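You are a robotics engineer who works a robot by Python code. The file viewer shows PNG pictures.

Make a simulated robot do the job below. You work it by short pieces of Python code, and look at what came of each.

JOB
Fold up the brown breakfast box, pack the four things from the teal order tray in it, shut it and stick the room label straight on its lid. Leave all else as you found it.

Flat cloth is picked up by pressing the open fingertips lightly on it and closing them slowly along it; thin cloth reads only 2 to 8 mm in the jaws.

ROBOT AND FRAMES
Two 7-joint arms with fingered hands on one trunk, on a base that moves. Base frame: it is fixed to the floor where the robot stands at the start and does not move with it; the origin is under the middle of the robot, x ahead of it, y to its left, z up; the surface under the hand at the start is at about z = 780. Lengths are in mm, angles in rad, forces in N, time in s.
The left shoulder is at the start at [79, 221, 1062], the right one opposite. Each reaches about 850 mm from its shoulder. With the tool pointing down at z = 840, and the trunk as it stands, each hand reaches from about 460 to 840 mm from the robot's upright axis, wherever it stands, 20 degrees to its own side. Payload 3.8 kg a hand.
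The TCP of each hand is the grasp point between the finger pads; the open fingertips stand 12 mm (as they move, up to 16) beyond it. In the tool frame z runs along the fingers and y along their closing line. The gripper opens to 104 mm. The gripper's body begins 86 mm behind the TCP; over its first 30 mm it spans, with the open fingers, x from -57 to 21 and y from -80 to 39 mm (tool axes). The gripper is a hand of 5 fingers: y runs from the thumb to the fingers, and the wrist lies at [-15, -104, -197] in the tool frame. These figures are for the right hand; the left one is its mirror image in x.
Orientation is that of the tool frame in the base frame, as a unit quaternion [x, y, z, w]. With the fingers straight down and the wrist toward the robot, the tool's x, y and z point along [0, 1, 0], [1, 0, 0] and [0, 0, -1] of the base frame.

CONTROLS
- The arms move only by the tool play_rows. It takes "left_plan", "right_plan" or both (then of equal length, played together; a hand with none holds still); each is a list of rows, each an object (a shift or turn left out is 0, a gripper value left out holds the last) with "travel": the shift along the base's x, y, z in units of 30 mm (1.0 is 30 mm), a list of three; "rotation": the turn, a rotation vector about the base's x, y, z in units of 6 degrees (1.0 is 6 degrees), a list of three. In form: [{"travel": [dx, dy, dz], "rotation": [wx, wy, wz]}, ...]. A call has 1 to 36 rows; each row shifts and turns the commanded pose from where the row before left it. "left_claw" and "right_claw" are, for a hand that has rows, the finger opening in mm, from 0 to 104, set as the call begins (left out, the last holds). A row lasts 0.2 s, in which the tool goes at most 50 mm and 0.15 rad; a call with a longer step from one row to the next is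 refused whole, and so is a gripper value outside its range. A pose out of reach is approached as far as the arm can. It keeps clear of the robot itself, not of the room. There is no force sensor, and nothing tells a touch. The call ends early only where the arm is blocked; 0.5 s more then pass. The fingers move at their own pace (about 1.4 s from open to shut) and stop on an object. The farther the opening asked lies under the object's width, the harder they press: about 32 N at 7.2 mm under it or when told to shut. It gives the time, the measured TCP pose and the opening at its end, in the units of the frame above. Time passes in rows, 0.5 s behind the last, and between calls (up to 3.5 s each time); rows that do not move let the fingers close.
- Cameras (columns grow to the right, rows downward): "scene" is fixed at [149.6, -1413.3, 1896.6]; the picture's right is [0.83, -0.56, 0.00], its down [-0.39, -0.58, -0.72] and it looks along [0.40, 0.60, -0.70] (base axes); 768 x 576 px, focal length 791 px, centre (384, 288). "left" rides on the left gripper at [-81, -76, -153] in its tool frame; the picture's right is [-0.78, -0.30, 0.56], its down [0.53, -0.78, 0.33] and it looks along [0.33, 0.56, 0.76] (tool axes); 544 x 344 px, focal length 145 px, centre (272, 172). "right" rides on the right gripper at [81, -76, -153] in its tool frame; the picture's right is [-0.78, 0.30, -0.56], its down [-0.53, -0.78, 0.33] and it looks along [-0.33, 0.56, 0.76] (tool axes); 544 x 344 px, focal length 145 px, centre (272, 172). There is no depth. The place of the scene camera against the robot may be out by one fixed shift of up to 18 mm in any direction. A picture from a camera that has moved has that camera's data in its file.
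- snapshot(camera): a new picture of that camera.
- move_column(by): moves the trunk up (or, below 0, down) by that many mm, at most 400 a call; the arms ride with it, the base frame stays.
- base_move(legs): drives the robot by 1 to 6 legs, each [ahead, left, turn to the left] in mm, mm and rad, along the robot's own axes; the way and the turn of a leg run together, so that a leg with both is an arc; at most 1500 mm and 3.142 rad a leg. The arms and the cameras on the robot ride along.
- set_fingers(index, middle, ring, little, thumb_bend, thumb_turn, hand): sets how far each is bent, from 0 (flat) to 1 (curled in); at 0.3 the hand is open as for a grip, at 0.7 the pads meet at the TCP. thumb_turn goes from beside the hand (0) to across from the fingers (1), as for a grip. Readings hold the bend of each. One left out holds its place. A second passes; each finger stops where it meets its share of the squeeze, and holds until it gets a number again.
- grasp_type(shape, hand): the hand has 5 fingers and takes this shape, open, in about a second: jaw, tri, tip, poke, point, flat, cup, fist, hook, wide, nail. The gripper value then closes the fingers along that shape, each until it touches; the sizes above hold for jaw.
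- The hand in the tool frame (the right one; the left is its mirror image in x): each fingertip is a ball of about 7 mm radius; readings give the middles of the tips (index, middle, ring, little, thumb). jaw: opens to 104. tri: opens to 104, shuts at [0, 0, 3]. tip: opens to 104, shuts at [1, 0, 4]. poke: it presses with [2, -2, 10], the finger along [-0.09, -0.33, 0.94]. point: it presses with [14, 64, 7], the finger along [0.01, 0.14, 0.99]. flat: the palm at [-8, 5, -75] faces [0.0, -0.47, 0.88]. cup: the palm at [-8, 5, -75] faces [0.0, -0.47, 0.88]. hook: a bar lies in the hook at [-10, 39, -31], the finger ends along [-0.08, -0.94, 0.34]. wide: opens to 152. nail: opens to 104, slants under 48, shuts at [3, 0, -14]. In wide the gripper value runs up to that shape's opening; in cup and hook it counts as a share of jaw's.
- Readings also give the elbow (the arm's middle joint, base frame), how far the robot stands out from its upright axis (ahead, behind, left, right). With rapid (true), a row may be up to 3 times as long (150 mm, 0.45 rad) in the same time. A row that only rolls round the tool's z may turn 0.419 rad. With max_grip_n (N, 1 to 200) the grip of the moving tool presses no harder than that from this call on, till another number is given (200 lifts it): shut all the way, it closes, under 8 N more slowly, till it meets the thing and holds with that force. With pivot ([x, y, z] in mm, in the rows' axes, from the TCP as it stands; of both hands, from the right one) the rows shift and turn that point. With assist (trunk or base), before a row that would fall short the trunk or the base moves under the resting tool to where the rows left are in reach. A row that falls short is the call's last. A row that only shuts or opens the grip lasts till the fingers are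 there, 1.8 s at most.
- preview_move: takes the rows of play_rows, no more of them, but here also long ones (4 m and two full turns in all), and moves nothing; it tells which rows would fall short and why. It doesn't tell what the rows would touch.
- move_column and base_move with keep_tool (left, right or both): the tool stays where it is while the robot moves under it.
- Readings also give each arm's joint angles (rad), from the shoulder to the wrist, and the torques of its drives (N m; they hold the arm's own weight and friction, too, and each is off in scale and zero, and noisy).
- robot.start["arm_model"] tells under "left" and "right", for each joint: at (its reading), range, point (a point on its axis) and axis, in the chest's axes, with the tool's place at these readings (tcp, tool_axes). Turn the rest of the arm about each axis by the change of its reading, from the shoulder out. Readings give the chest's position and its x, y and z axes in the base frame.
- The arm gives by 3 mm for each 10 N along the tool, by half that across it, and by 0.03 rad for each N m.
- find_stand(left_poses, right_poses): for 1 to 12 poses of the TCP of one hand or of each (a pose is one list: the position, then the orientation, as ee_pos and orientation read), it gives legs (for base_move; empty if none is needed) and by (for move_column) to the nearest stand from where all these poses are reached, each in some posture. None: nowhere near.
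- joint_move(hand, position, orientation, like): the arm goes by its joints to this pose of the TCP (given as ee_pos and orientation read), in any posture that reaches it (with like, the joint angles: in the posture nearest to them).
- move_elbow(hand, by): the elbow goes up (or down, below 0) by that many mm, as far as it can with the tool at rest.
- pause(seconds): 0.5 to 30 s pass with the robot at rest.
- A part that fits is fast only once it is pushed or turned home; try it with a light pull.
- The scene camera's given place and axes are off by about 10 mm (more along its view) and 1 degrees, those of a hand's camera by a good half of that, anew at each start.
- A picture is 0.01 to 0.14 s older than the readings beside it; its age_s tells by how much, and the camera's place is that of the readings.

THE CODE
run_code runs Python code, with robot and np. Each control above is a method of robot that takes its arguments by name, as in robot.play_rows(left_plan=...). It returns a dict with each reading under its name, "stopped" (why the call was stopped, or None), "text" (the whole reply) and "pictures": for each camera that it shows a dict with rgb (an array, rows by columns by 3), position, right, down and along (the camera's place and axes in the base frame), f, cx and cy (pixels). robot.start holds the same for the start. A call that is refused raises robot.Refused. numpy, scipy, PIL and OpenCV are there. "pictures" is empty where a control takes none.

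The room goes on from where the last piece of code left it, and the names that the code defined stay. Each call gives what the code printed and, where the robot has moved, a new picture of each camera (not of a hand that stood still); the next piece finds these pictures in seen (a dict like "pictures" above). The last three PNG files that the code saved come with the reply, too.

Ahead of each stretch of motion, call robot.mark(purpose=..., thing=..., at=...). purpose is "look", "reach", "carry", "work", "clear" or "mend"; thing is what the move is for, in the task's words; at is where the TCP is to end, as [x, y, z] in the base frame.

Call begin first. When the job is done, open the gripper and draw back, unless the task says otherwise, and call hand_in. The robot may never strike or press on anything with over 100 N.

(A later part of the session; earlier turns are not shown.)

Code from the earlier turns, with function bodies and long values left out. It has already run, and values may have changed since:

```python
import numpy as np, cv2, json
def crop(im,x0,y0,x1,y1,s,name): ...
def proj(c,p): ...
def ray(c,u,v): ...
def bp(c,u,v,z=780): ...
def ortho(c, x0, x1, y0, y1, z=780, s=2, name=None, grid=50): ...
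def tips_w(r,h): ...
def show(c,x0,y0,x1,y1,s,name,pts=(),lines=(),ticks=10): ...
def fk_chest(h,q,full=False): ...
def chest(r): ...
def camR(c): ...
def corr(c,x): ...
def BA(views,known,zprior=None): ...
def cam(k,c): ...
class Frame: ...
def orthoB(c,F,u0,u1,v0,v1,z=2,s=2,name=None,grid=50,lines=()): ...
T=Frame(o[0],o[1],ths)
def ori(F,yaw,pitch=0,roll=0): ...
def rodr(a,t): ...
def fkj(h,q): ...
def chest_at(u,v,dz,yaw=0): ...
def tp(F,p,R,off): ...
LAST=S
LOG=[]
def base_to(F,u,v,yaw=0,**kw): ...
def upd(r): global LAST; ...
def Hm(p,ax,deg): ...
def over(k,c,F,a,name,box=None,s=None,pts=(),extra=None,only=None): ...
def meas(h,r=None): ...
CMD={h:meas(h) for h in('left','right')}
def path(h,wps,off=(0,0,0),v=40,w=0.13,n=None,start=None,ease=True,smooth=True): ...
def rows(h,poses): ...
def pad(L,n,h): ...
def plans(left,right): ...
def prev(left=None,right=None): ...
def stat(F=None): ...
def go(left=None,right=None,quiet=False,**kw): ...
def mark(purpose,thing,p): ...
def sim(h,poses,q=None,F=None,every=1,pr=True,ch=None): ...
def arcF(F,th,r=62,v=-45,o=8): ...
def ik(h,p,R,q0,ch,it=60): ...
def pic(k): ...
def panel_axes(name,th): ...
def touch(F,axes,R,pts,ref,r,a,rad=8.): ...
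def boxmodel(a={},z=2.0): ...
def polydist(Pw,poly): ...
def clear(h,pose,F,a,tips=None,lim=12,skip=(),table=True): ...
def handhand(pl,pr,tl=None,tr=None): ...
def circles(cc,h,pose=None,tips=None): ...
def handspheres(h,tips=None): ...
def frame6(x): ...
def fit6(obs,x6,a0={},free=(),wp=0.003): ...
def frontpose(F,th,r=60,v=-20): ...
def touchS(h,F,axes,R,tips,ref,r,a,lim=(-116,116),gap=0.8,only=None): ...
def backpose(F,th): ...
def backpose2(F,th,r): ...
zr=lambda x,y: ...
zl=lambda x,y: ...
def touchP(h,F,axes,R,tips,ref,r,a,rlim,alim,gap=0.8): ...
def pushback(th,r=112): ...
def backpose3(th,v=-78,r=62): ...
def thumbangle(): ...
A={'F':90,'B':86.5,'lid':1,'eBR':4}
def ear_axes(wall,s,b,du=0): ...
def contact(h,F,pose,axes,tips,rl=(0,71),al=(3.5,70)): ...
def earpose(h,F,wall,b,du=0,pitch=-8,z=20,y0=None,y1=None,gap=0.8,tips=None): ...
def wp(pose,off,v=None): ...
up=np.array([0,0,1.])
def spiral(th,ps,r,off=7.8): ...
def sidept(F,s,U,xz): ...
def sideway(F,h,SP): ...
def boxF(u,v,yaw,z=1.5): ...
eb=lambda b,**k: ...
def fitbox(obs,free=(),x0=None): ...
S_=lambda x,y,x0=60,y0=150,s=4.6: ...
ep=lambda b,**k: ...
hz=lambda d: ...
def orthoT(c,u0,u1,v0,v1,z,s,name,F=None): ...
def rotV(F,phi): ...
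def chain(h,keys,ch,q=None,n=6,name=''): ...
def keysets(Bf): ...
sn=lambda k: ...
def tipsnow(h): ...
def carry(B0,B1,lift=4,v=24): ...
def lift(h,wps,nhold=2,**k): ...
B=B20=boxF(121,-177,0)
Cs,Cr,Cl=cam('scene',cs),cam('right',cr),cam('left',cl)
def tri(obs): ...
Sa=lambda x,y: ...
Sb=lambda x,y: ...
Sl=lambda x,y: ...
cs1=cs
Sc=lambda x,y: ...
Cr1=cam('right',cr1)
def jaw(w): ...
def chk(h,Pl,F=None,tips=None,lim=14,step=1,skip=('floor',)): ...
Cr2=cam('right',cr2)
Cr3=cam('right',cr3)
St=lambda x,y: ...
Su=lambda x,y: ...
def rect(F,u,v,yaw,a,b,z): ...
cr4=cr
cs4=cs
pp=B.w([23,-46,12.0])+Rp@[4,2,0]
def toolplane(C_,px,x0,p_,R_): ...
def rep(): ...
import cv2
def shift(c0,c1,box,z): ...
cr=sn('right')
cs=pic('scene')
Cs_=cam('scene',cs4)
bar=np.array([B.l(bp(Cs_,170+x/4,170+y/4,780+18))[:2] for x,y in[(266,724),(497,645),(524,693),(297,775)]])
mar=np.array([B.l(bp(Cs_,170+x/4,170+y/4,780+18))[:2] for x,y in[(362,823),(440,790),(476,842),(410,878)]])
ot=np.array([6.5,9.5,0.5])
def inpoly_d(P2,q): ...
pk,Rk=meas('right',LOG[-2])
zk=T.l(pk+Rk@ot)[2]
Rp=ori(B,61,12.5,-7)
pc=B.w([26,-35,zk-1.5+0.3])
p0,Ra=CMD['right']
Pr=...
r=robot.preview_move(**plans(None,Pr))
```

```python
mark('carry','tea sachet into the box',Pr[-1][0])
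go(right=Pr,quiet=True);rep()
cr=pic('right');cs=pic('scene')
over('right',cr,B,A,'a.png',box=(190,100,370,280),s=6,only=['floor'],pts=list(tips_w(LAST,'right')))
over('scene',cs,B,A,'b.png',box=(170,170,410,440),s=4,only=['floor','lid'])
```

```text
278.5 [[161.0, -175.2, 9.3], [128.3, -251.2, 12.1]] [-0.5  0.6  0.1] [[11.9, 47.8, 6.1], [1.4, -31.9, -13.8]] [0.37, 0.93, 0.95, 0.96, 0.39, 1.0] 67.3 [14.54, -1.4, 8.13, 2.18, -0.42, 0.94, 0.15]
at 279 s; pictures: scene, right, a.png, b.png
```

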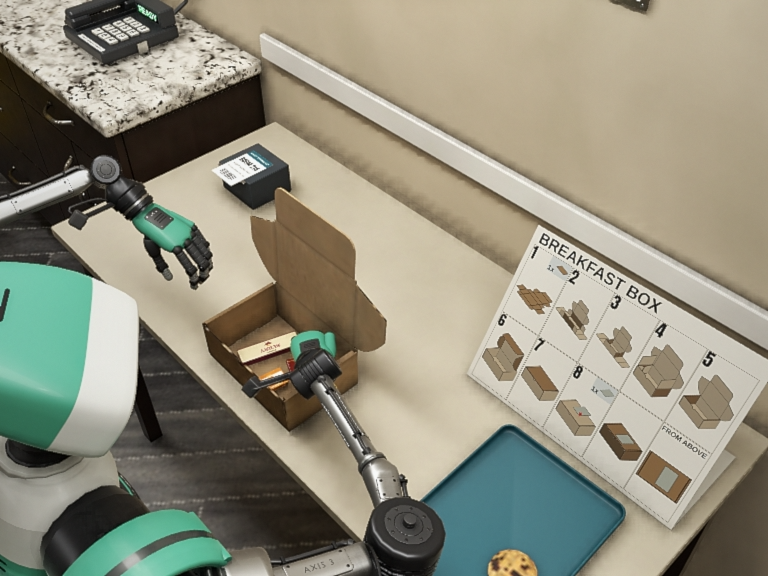

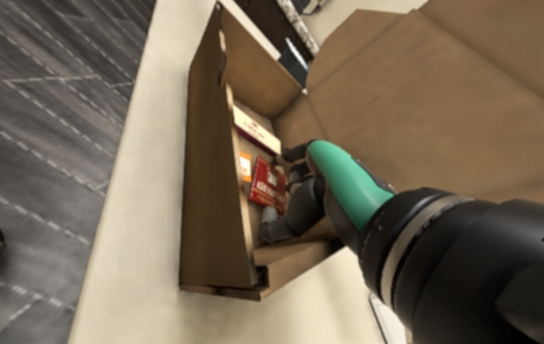

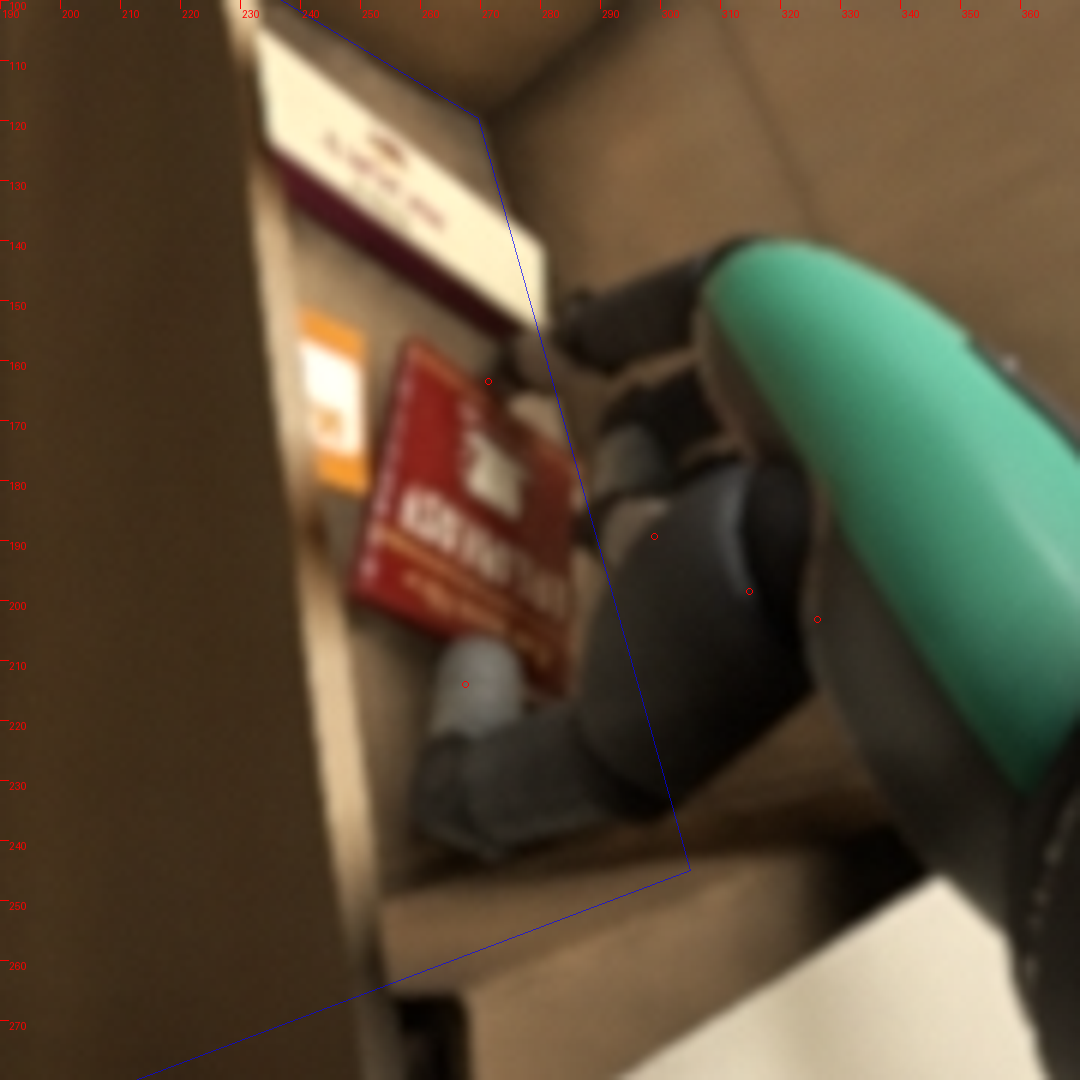

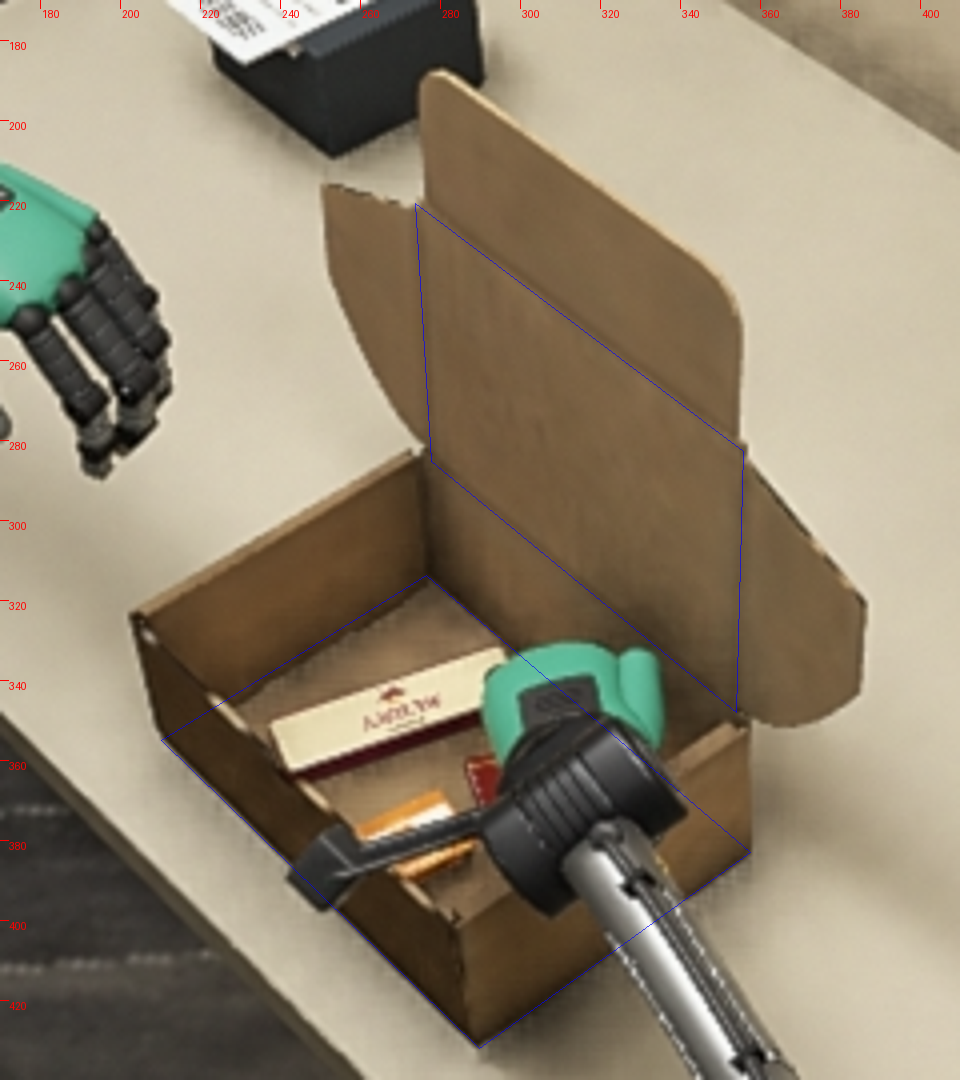

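```python
p0,Ra=CMD['right'];mark('clear','tea sachet',p0+up*110)
upd(robot.set_fingers(index=0.31,hand='right'));rep()
cs5=sn('scene');cl5=sn('left')
show(cam('scene',cs5),478,538,548,576,16,'a.png');show(cam('left',cl5),272,46,302,76,32,'b.png')
cr=sn('right');over('right',cr,B,A,'c.png',box=(220,120,330,250),s=7,only=['floor'],pts=list(tips_w(LAST,'right')))
```

```text
279.5 [[161.5, -176.3, 9.7], [128.2, -251.3, 12.4]] [-0.5  0.5  0.4] [[11.0, 47.2, 5.9], [1.4, -31.9, -13.8]] [0.36, 0.93, 0.95, 0.96, 0.39, 1.0] 67.3 [14.65, -1.71, 7.82, 1.72, -0.33, 0.7, 0.13]
at 279 s; pictures: scene, a.png, b.png, c.png
```

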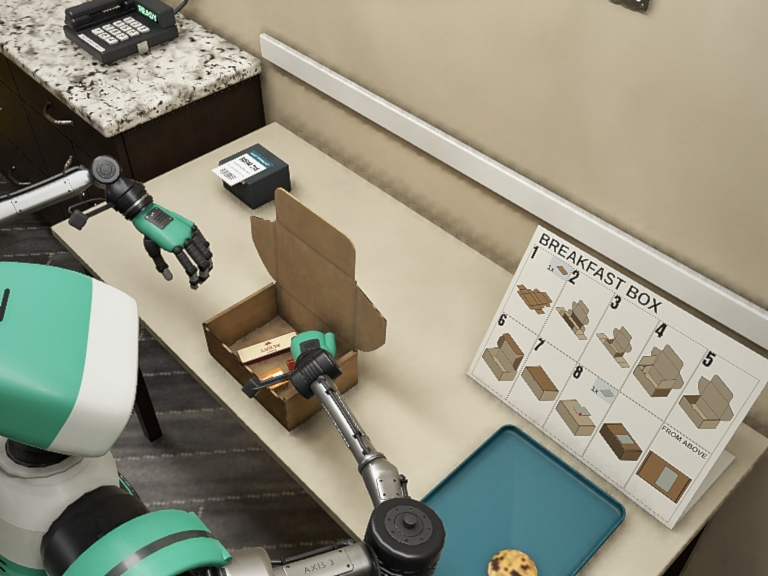

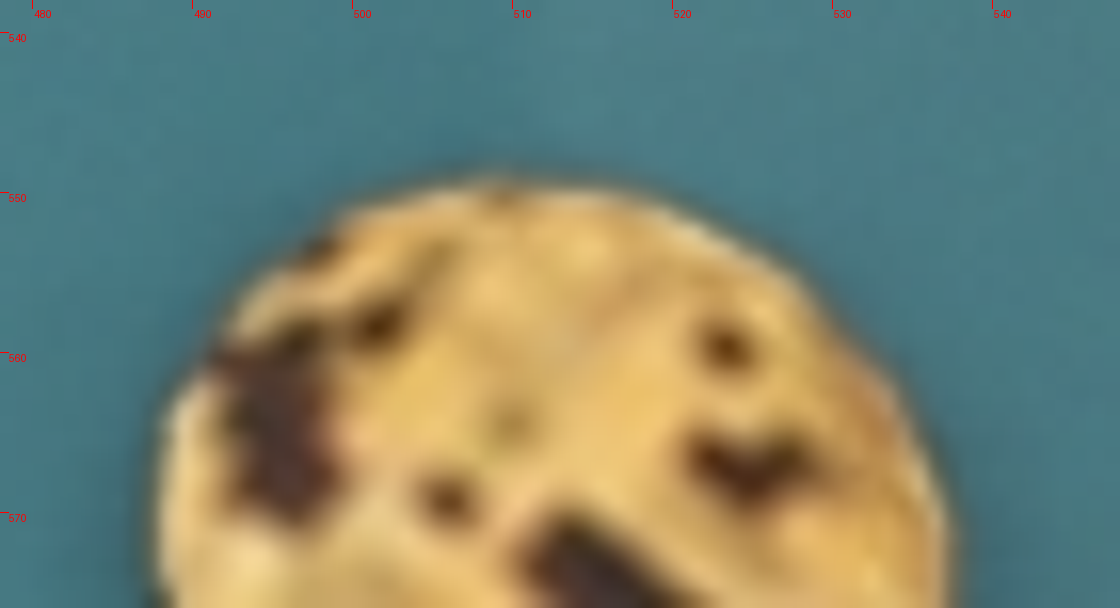

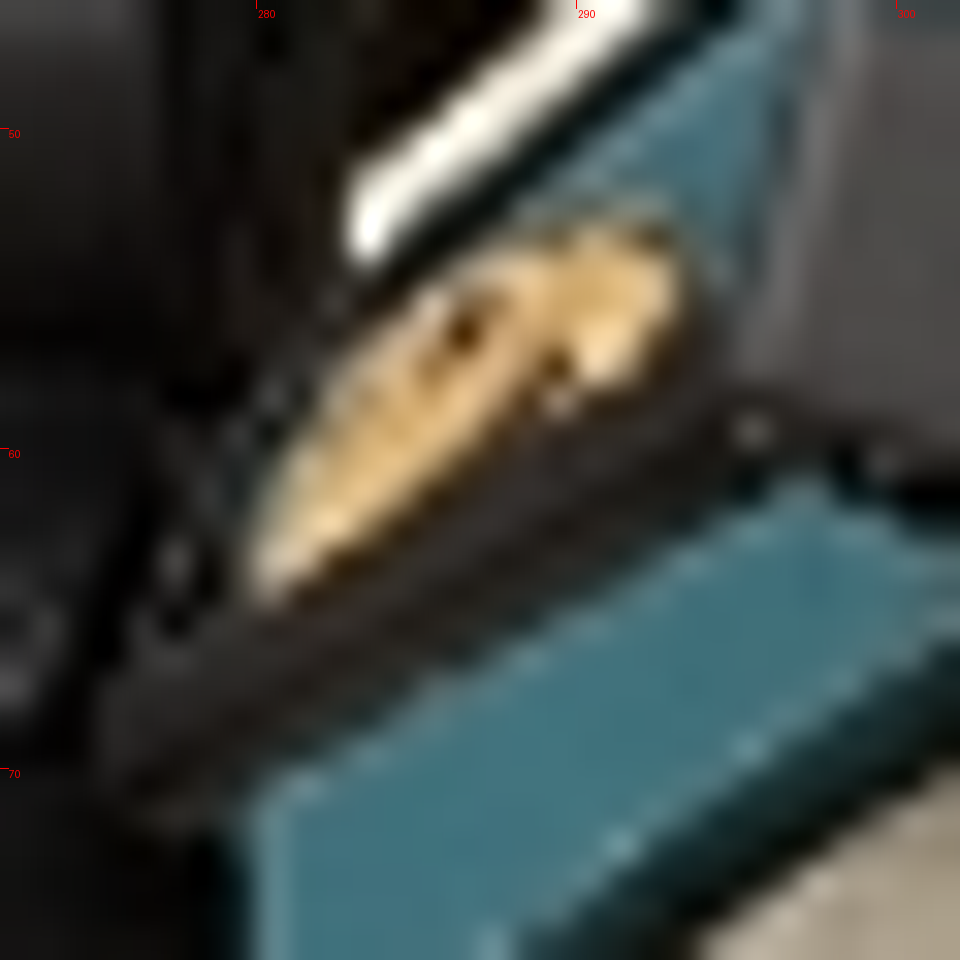

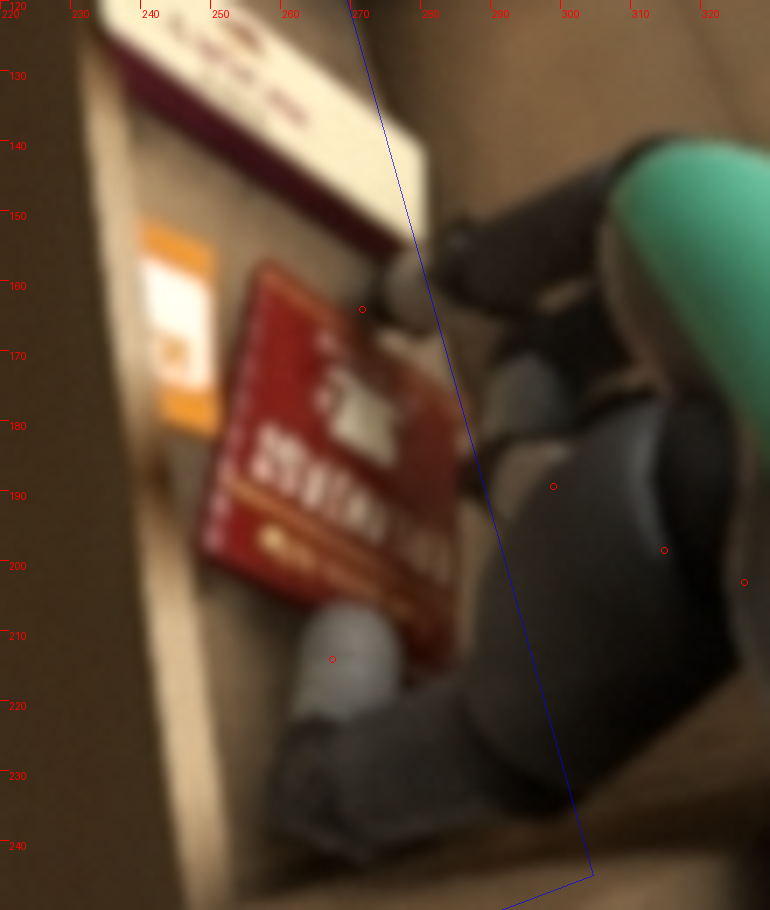

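```python
go(right=[CMD['right']]*3,max_grip_n=200,quiet=True);rep()
cr=sn('right');over('right',cr,B,A,'c.png',box=(220,120,330,250),s=7,only=['floor'],pts=list(tips_w(LAST,'right')))
# cookie silhouettes
def sil(c,box):
    x0,y0,x1,y1=box;s=4;I=cv2.resize(np.asarray(c['rgb'])[y0:y1,x0:x1].astype(np.float32),None,fx=s,fy=s,interpolation=cv2.INTER_CUBIC)
    m=((I[...,0]-I[...,2])>12).astype(np.uint8);m=cv2.morphologyEx(m,cv2.MORPH_CLOSE,np.ones((9,9),np.uint8))
    cnt=max(cv2.findContours(m,cv2.RETR_EXTERNAL,cv2.CHAIN_APPROX_NONE)[0],key=cv2.contourArea);h=cv2.convexHull(cnt)[:,0,:]
    return (h+0.5)/s+[x0,y0]
views=[(Cr,(235,165,280,210)),(Cr1,(283,228,335,305)),(Cr2,(220,238,286,324)),(Cr3,(230,240,300,338)),(cam('right',cr4),(55,135,185,232)),(Cl,(276,53,292,68)),(cam('scene',cs1),(480,540,545,576))]
for c,b in views:
    h=sil(c,b);el=np.degrees(np.arcsin(-ray(c,*h.mean(0))[2]));Pw=np.array([T.l(bp(c,*q,788)) for q in h])[:,:2]
    d=T.l(bp(c,*h.mean(0),788))[:2]-T.l(c['position'])[:2];d/=np.linalg.norm(d);n=np.array([-d[1],d[0]])
    print('elev %.0f along %.1f across %.1f'%(el,np.ptp(Pw@d),np.ptp(Pw@n)),'centre',(d*((Pw@d).max()+(Pw@d).min())/2+n*((Pw@n).max()+(Pw@n).min())/2).round(1),'dir',d.round(2))
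```

```text
280.5 [[168.0, -169.9, 14.4], [128.1, -251.4, 13.4]] [-0.5  0.3 -0.1] [[8.2, 57.1, 3.2], [1.5, -31.5, -15.2]] [0.32, 0.93, 0.95, 0.96, 0.4, 1.0] 74.6 [15.57, -2.15, 8.33, 1.99, -0.33, 0.92, 0.16]
elev 57 along 76.4 across 75.6 centre [ 124.6 -709.5] dir [0.84 0.55]
elev 43 along 76.0 across 73.2 centre [ 126.1 -712.3] dir [ 0.41 -0.91]
elev 59 along 73.3 across 72.8 centre [ 122.3 -709.5] dir [0.98 0.2 ]
elev 55 along 73.3 across 72.6 centre [ 123.5 -709.9] dir [0.98 0.22]
elev 74 along 72.4 across 71.3 centre [ 126.  -713.1] dir [-0.66  0.75]
elev 17 along 258.0 across 74.0 centre [ 145.  -768.4] dir [ 0.22 -0.98]
elev 62 along 58.0 across 73.5 centre [ 135.5 -709.1] dir [0.88 0.47]
at 280 s; pictures: scene, right, c.png
```

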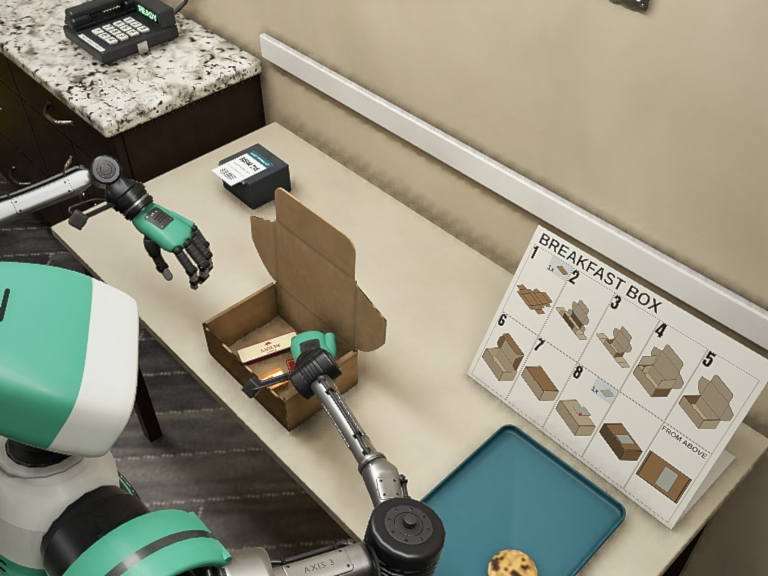

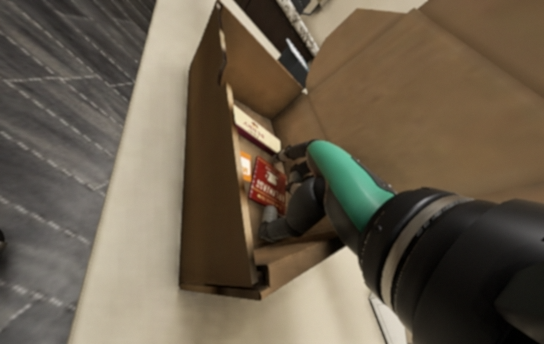

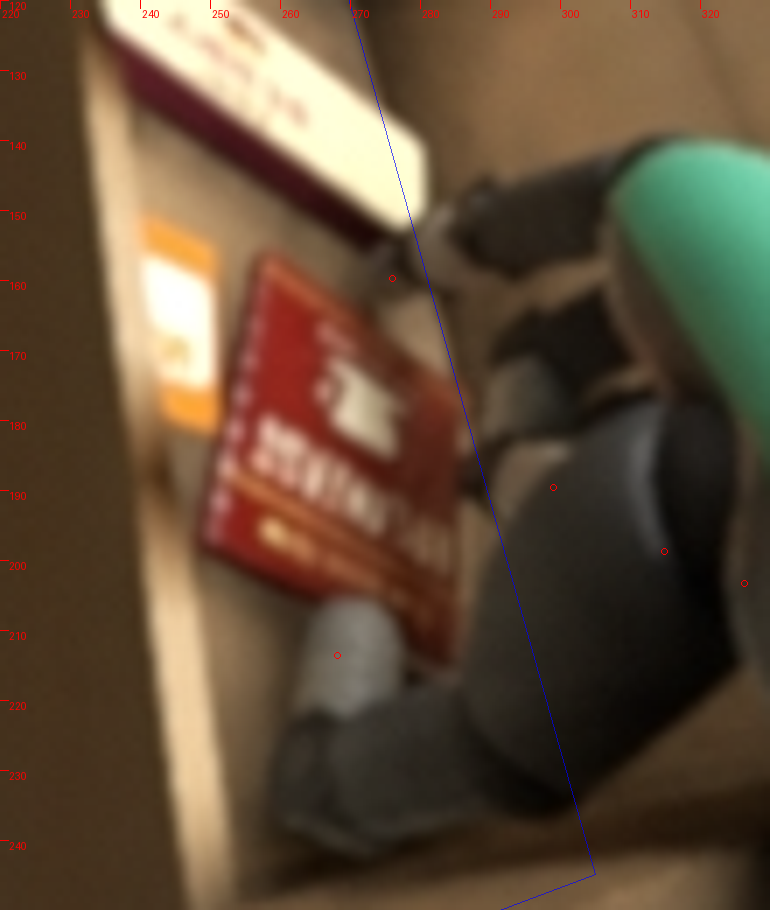

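```python
oc=np.array([4.5,14.5,-5.6])
Rc=ori(T,35,10.3,-2);pk_=T.w([121.8,-713.5,11])
p0,Ra=CMD['right'];q0=p0+Ra@oc;yb=Ra@[0,1,0];yb[2]=0
Pr=path('right',[(q0-yb*2+up*3,Ra,5),(q0-yb*2+up*30,Ra,22),(q0+up*105+B.R@[-8,0,0],Ra),(T.w([122,-370,128]),ori(T,52,11,-4)),(T.w([121,-630,85]),ori(T,38,10.3,-2)),(pk_+up*22,Rc,35)],off=oc,v=44)
print(len(Pr));chk('right',Pr,lim=10);r=robot.preview_move(**plans(None,Pr));print(r['text'][:100])
if r['text'].startswith('every'):
    mark('reach','cookie in the teal order tray',pk_-Rc@oc)
    go(right=Pr,quiet=True);rep()
    cr=pic('right');cs=pic('scene')
    circ=lambda u,v,r,z,F=T:F.w(np.array([[u+r*np.cos(a),v+r*np.sin(a),z] for a in np.linspace(0,2*np.pi,41)]))
    show(cam('right',cr),210,120,350,260,7,'a.png',pts=list(tips_w(LAST,'right')),lines=[circ(121.8,-713.5,35.5,7.5)])
    over('scene',cs,B,A,'b.png',box=(170,170,410,440),s=4,only=['floor','lid'])
```

```text
21
0 [ 26. -48.   6.] lit/B:9
1 [ 26. -48.  15.] lit/B:10
every row is in reach
right fingertips at the last pose, as now bent (base frame): [[622.0, -1046.0,
285.3 [[157.0, -688.7, 30.6], [84.4, -744.5, 33.3]] [-0.5 -1.7 -1. ] [[5.8, 58.0, 3.8], [1.5, -31.5, -15.2]] [0.31, 0.93, 0.95, 0.96, 0.4, 1.0] 74.7 [7.72, 2.72, 8.36, 0.26, 0.16, 0.78, 0.19]
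at 285 s; pictures: scene, right, a.png, b.png
```

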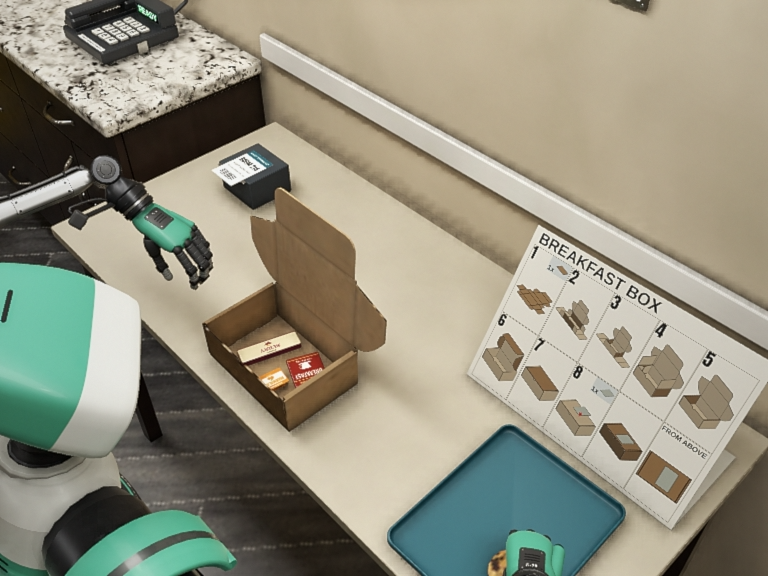

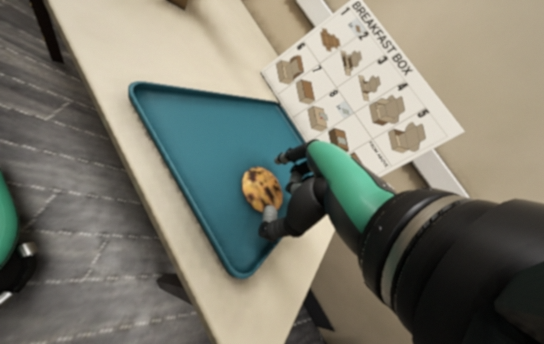

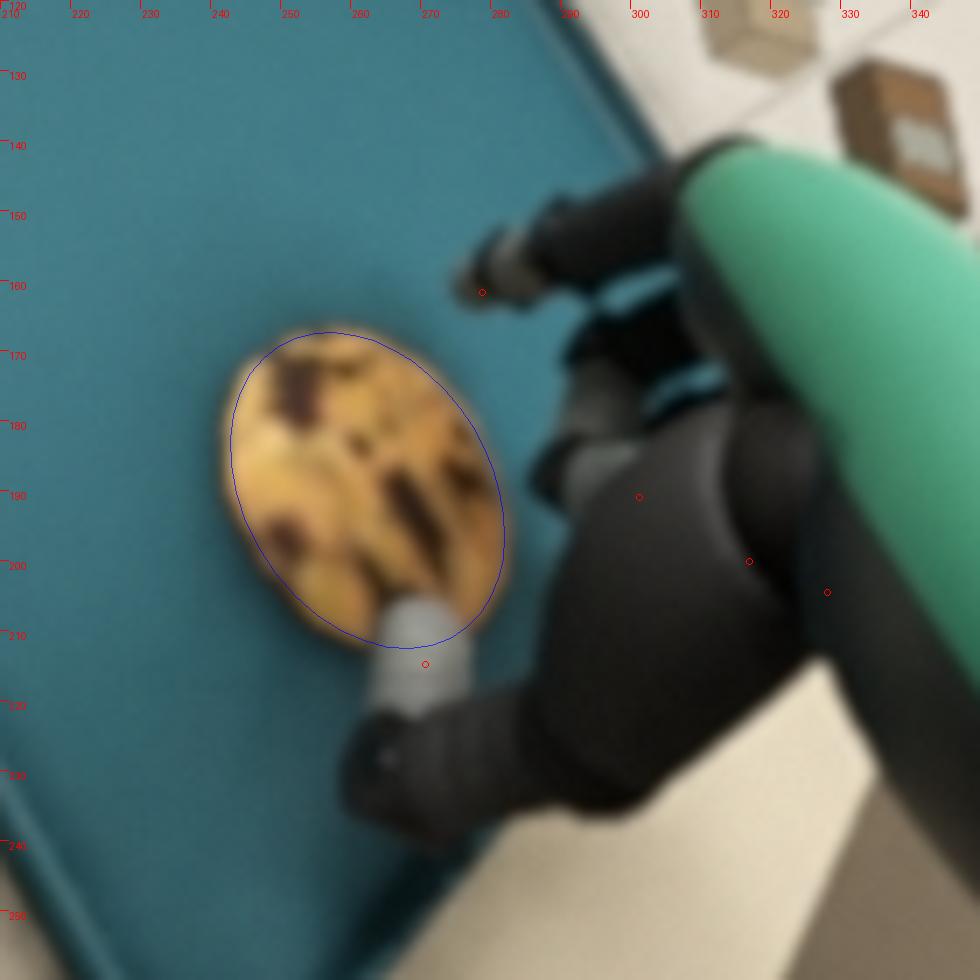

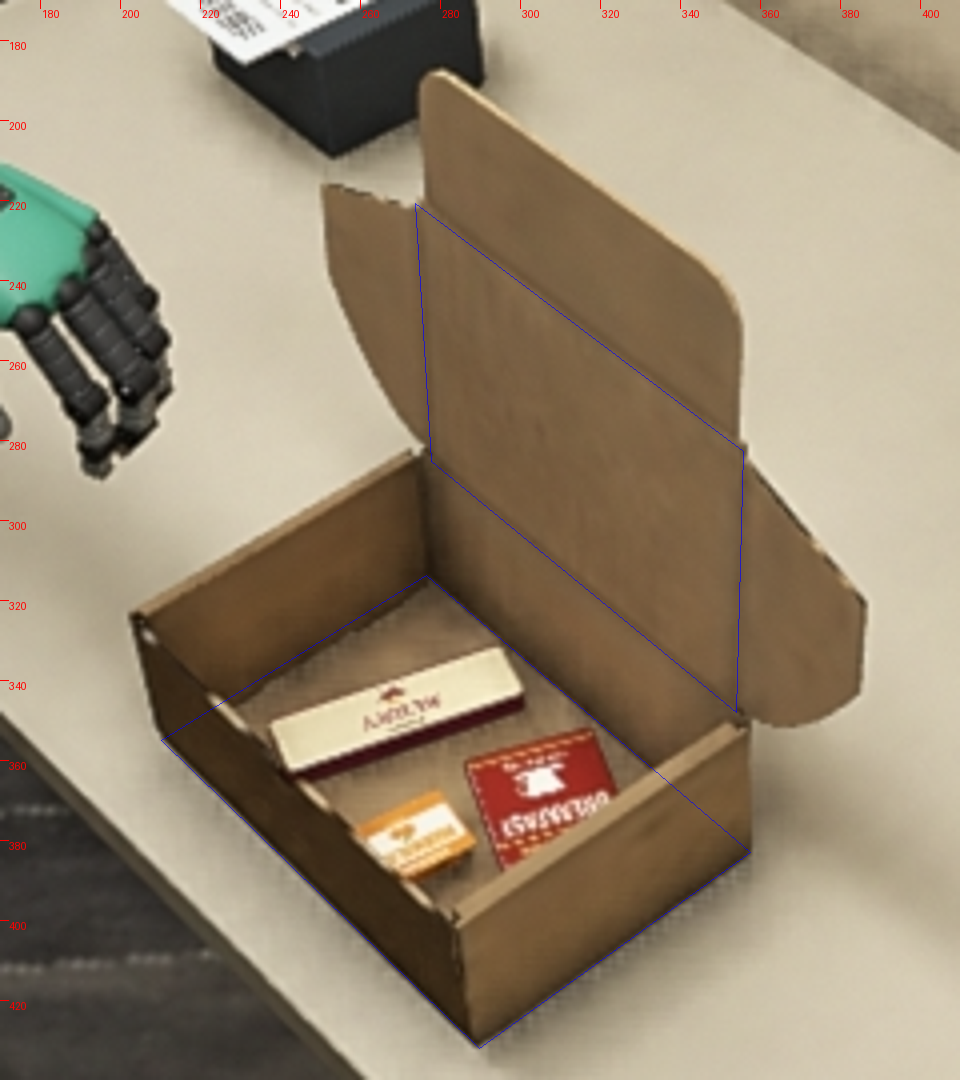

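```python
upd(robot.set_fingers(index=0.275,hand='right'))
Rc=ori(T,35,11.2,-2);oc=np.array([4.6,15.5,-6.0]);pk_=T.w([121.6,-712.8,11.6])
go(right=path('right',[(pk_+up*4,Rc,8),(pk_,Rc,2.5)],off=oc),quiet=True,max_grip_n=12);rep()
cr=pic('right');show(cam('right',cr),230,130,320,250,9,'a.png',pts=list(tips_w(LAST,'right')),lines=[circ(121.8,-713.5,35.5,7.5)])
```

```text
287.3 [[157.6, -688.1, 12.1], [83.8, -741.7, 11.9]] [-0.4 -1.1 -0.2] [[5.5, 59.4, 2.0], [2.8, -30.1, -15.5]] [0.28, 0.93, 0.95, 0.96, 0.4, 1.0] 77.5 [6.53, 2.82, 7.11, -0.13, 0.06, 0.56, 0.16]
at 287 s; pictures: scene, right, a.png
```

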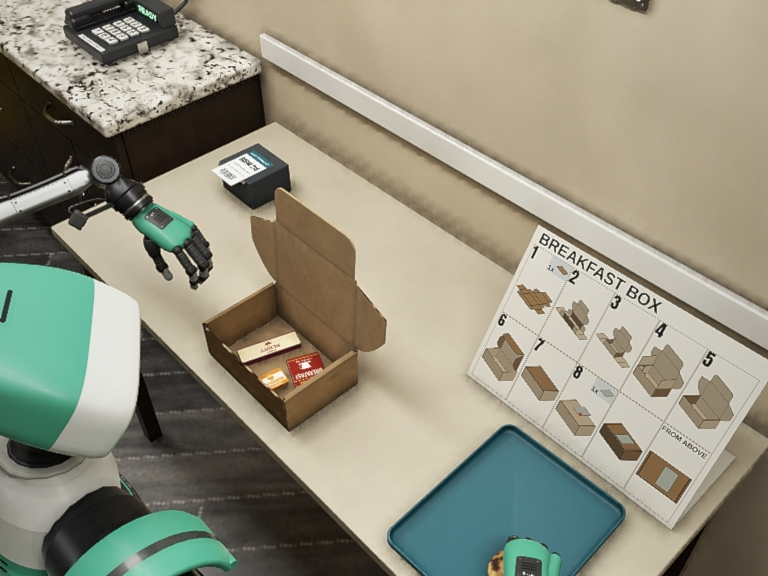

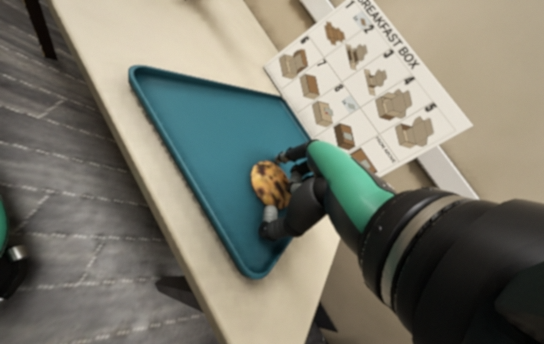

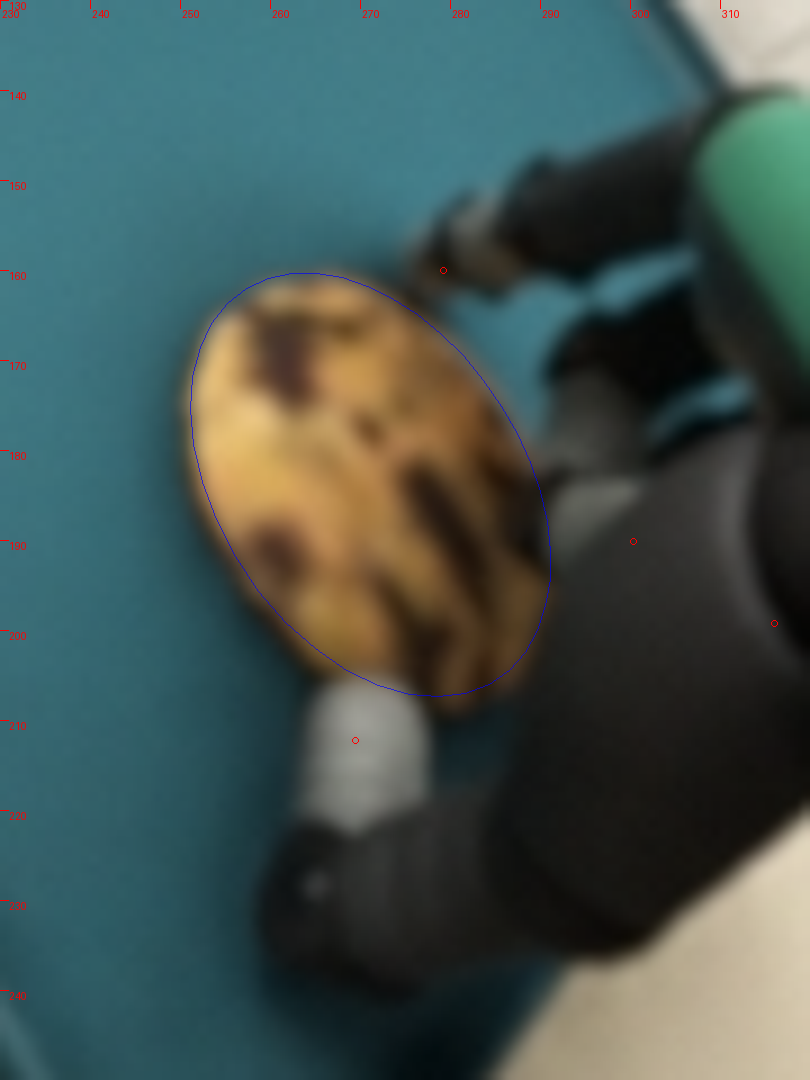

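```python
upd(robot.set_fingers(index=0.6,hand='right'));rep()
cr=sn('right');show(cam('right',cr),230,130,320,250,9,'a.png',pts=list(tips_w(LAST,'right')),lines=[circ(121.8,-713.5,35.5,7.5)])
```

```text
288.3 [[149.5, -691.0, 9.4], [84.8, -742.8, 11.2]] [ 0.6 -1.   1.6] [[8.3, 49.4, 4.8], [1.9, -31.2, -13.3]] [0.34, 0.93, 0.95, 0.96, 0.39, 1.0] 69.3 [5.82, 3.97, 5.43, 0.76, 0.0, 0.0, 0.01]
at 288 s; pictures: scene, right, a.png
```

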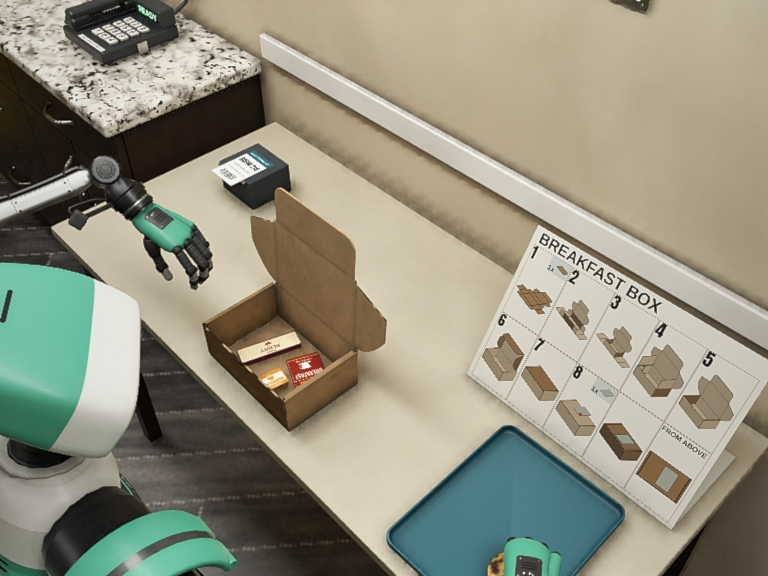

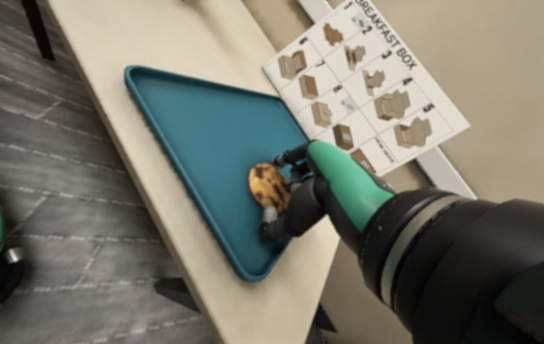

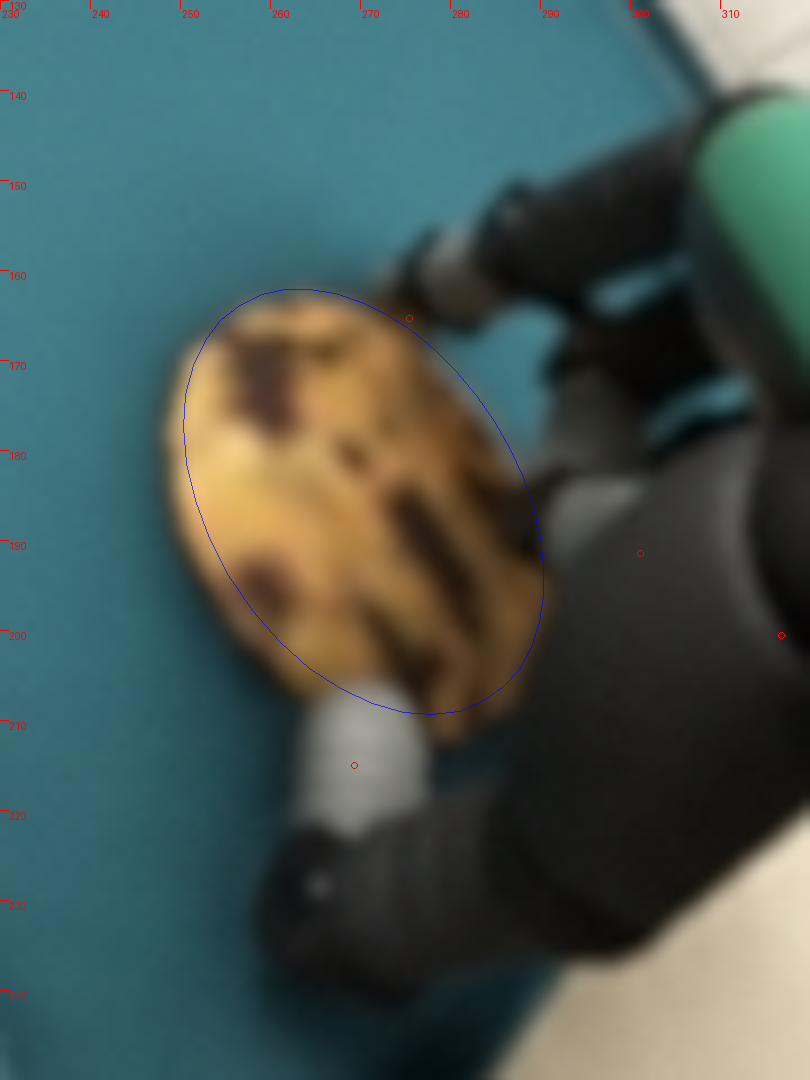

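```python
p0,Ra=CMD['right'];pk,Rk=meas('right')
mark('carry','cookie into the box',B.w([24,-45,9]))
go(right=[(p0+up*z,Ra) for z in(1,2,3,5,9,15,21)],quiet=True);rep()
cr=sn('right');show(cam('right',cr),230,130,320,250,9,'a.png',pts=list(tips_w(LAST,'right')),lines=[circ(121.8,-713.5,35.5,7.5)])
```

```text
290.2 [[148.0, -689.4, 25.7], [83.4, -741.2, 31.3]] [-0.1  0.2 -1.1] [[9.1, 48.6, 6.4], [2.5, -31.3, -15.0]] [0.35, 0.93, 0.95, 0.96, 0.39, 1.0] 67.8 [7.4, 3.1, 8.02, 0.35, 0.18, 0.94, 0.17]
at 290 s; pictures: scene, right, a.png
```

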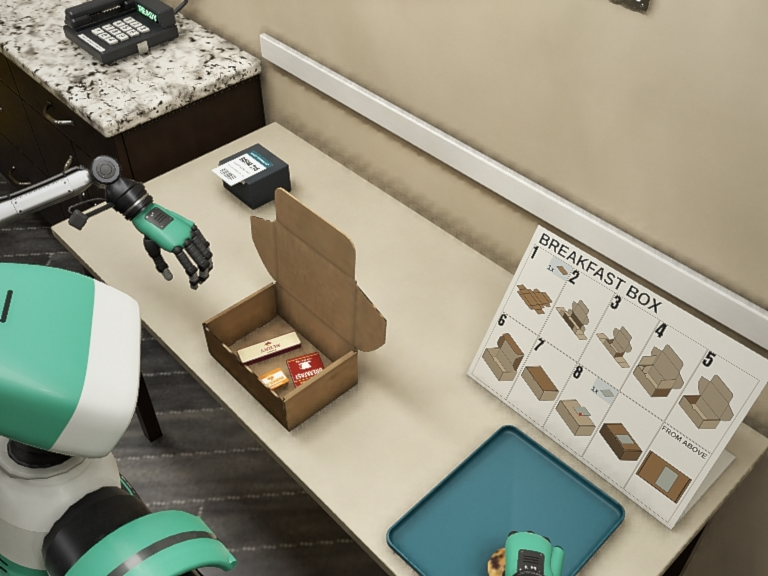

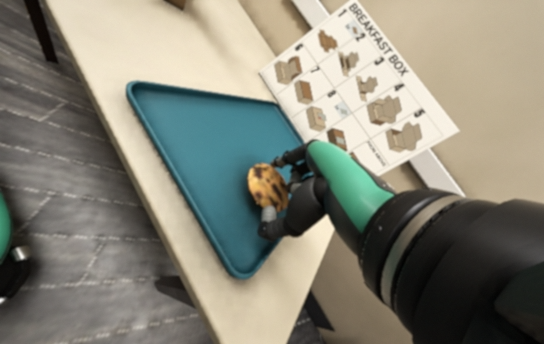

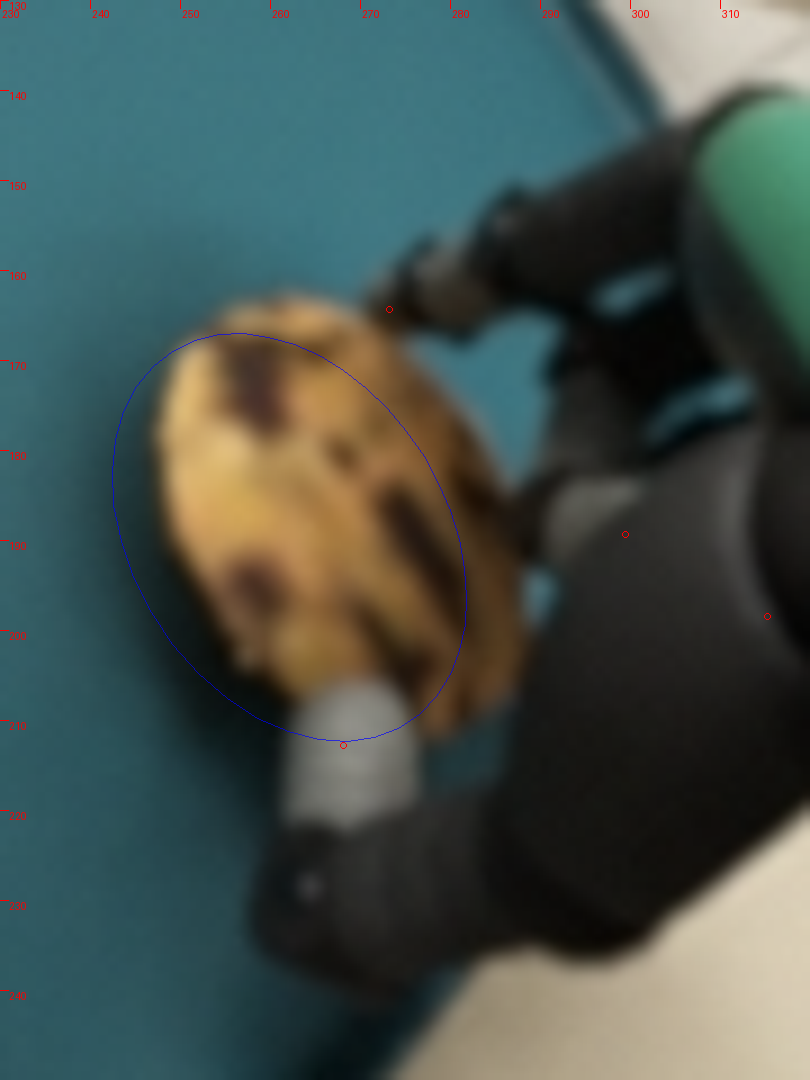

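```python
ot2=np.array([5.5,10,0.5]);zk=T.l(pk+Rk@ot2)[2]
Rp=ori(B,58,12.5,-3);pc=B.w([23,-35,zk-1.5+4.0]);p0,Ra=CMD['right']
Pr=path('right',[(T.w([119,-670,70]),Ra),(T.w([119,-470,115]),ori(T,46,12,-3)),(T.w([120,-310,125]),Rp),(pc+up*108+B.R@[-5,-4,0],Rp),(pc+up*66,Rp,30),(pc+up*12,Rp,24),(pc,Rp,6)],off=ot2,v=40)
print(len(Pr),zk);chk('right',Pr,lim=11);r=robot.preview_move(**plans(None,Pr));print(r['text'][:100])
cl_=[clear('right',q,B,A,lim=4,skip=('floor',),table=False) for q in Pr]
if r['text'].startswith('every') and not any(cl_):
    mark('carry','cookie into the box',Pr[-1][0])
    go(right=Pr,quiet=True);rep()
    cr=pic('right');cs=pic('scene')
    over('right',cr,B,A,'a.png',box=(190,100,370,280),s=6,only=['floor'],pts=list(tips_w(LAST,'right')))
```

```text
20 5.808379473828381
17 [ 22. -46.  14.] lit/B:10
18 [ 22. -46.   8.] lit/B:10
19 [ 22. -46.   7.] lit/B:10 th/IR:11
every row is in reach
right fingertips at the last pose, as now bent (base frame): [[549.0, -542.0, 
294.3 [[161.7, -179.0, 16.1], [121.7, -250.2, 19.2]] [-0.3 -1.7  3.3] [[9.1, 48.6, 6.4], [3.9, -30.1, -15.0]] [0.35, 0.93, 0.95, 0.96, 0.4, 1.0] 67.3 [12.19, -1.23, 5.51, 2.18, -0.11, 0.28, 0.08]
at 294 s; pictures: scene, right, a.png
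```

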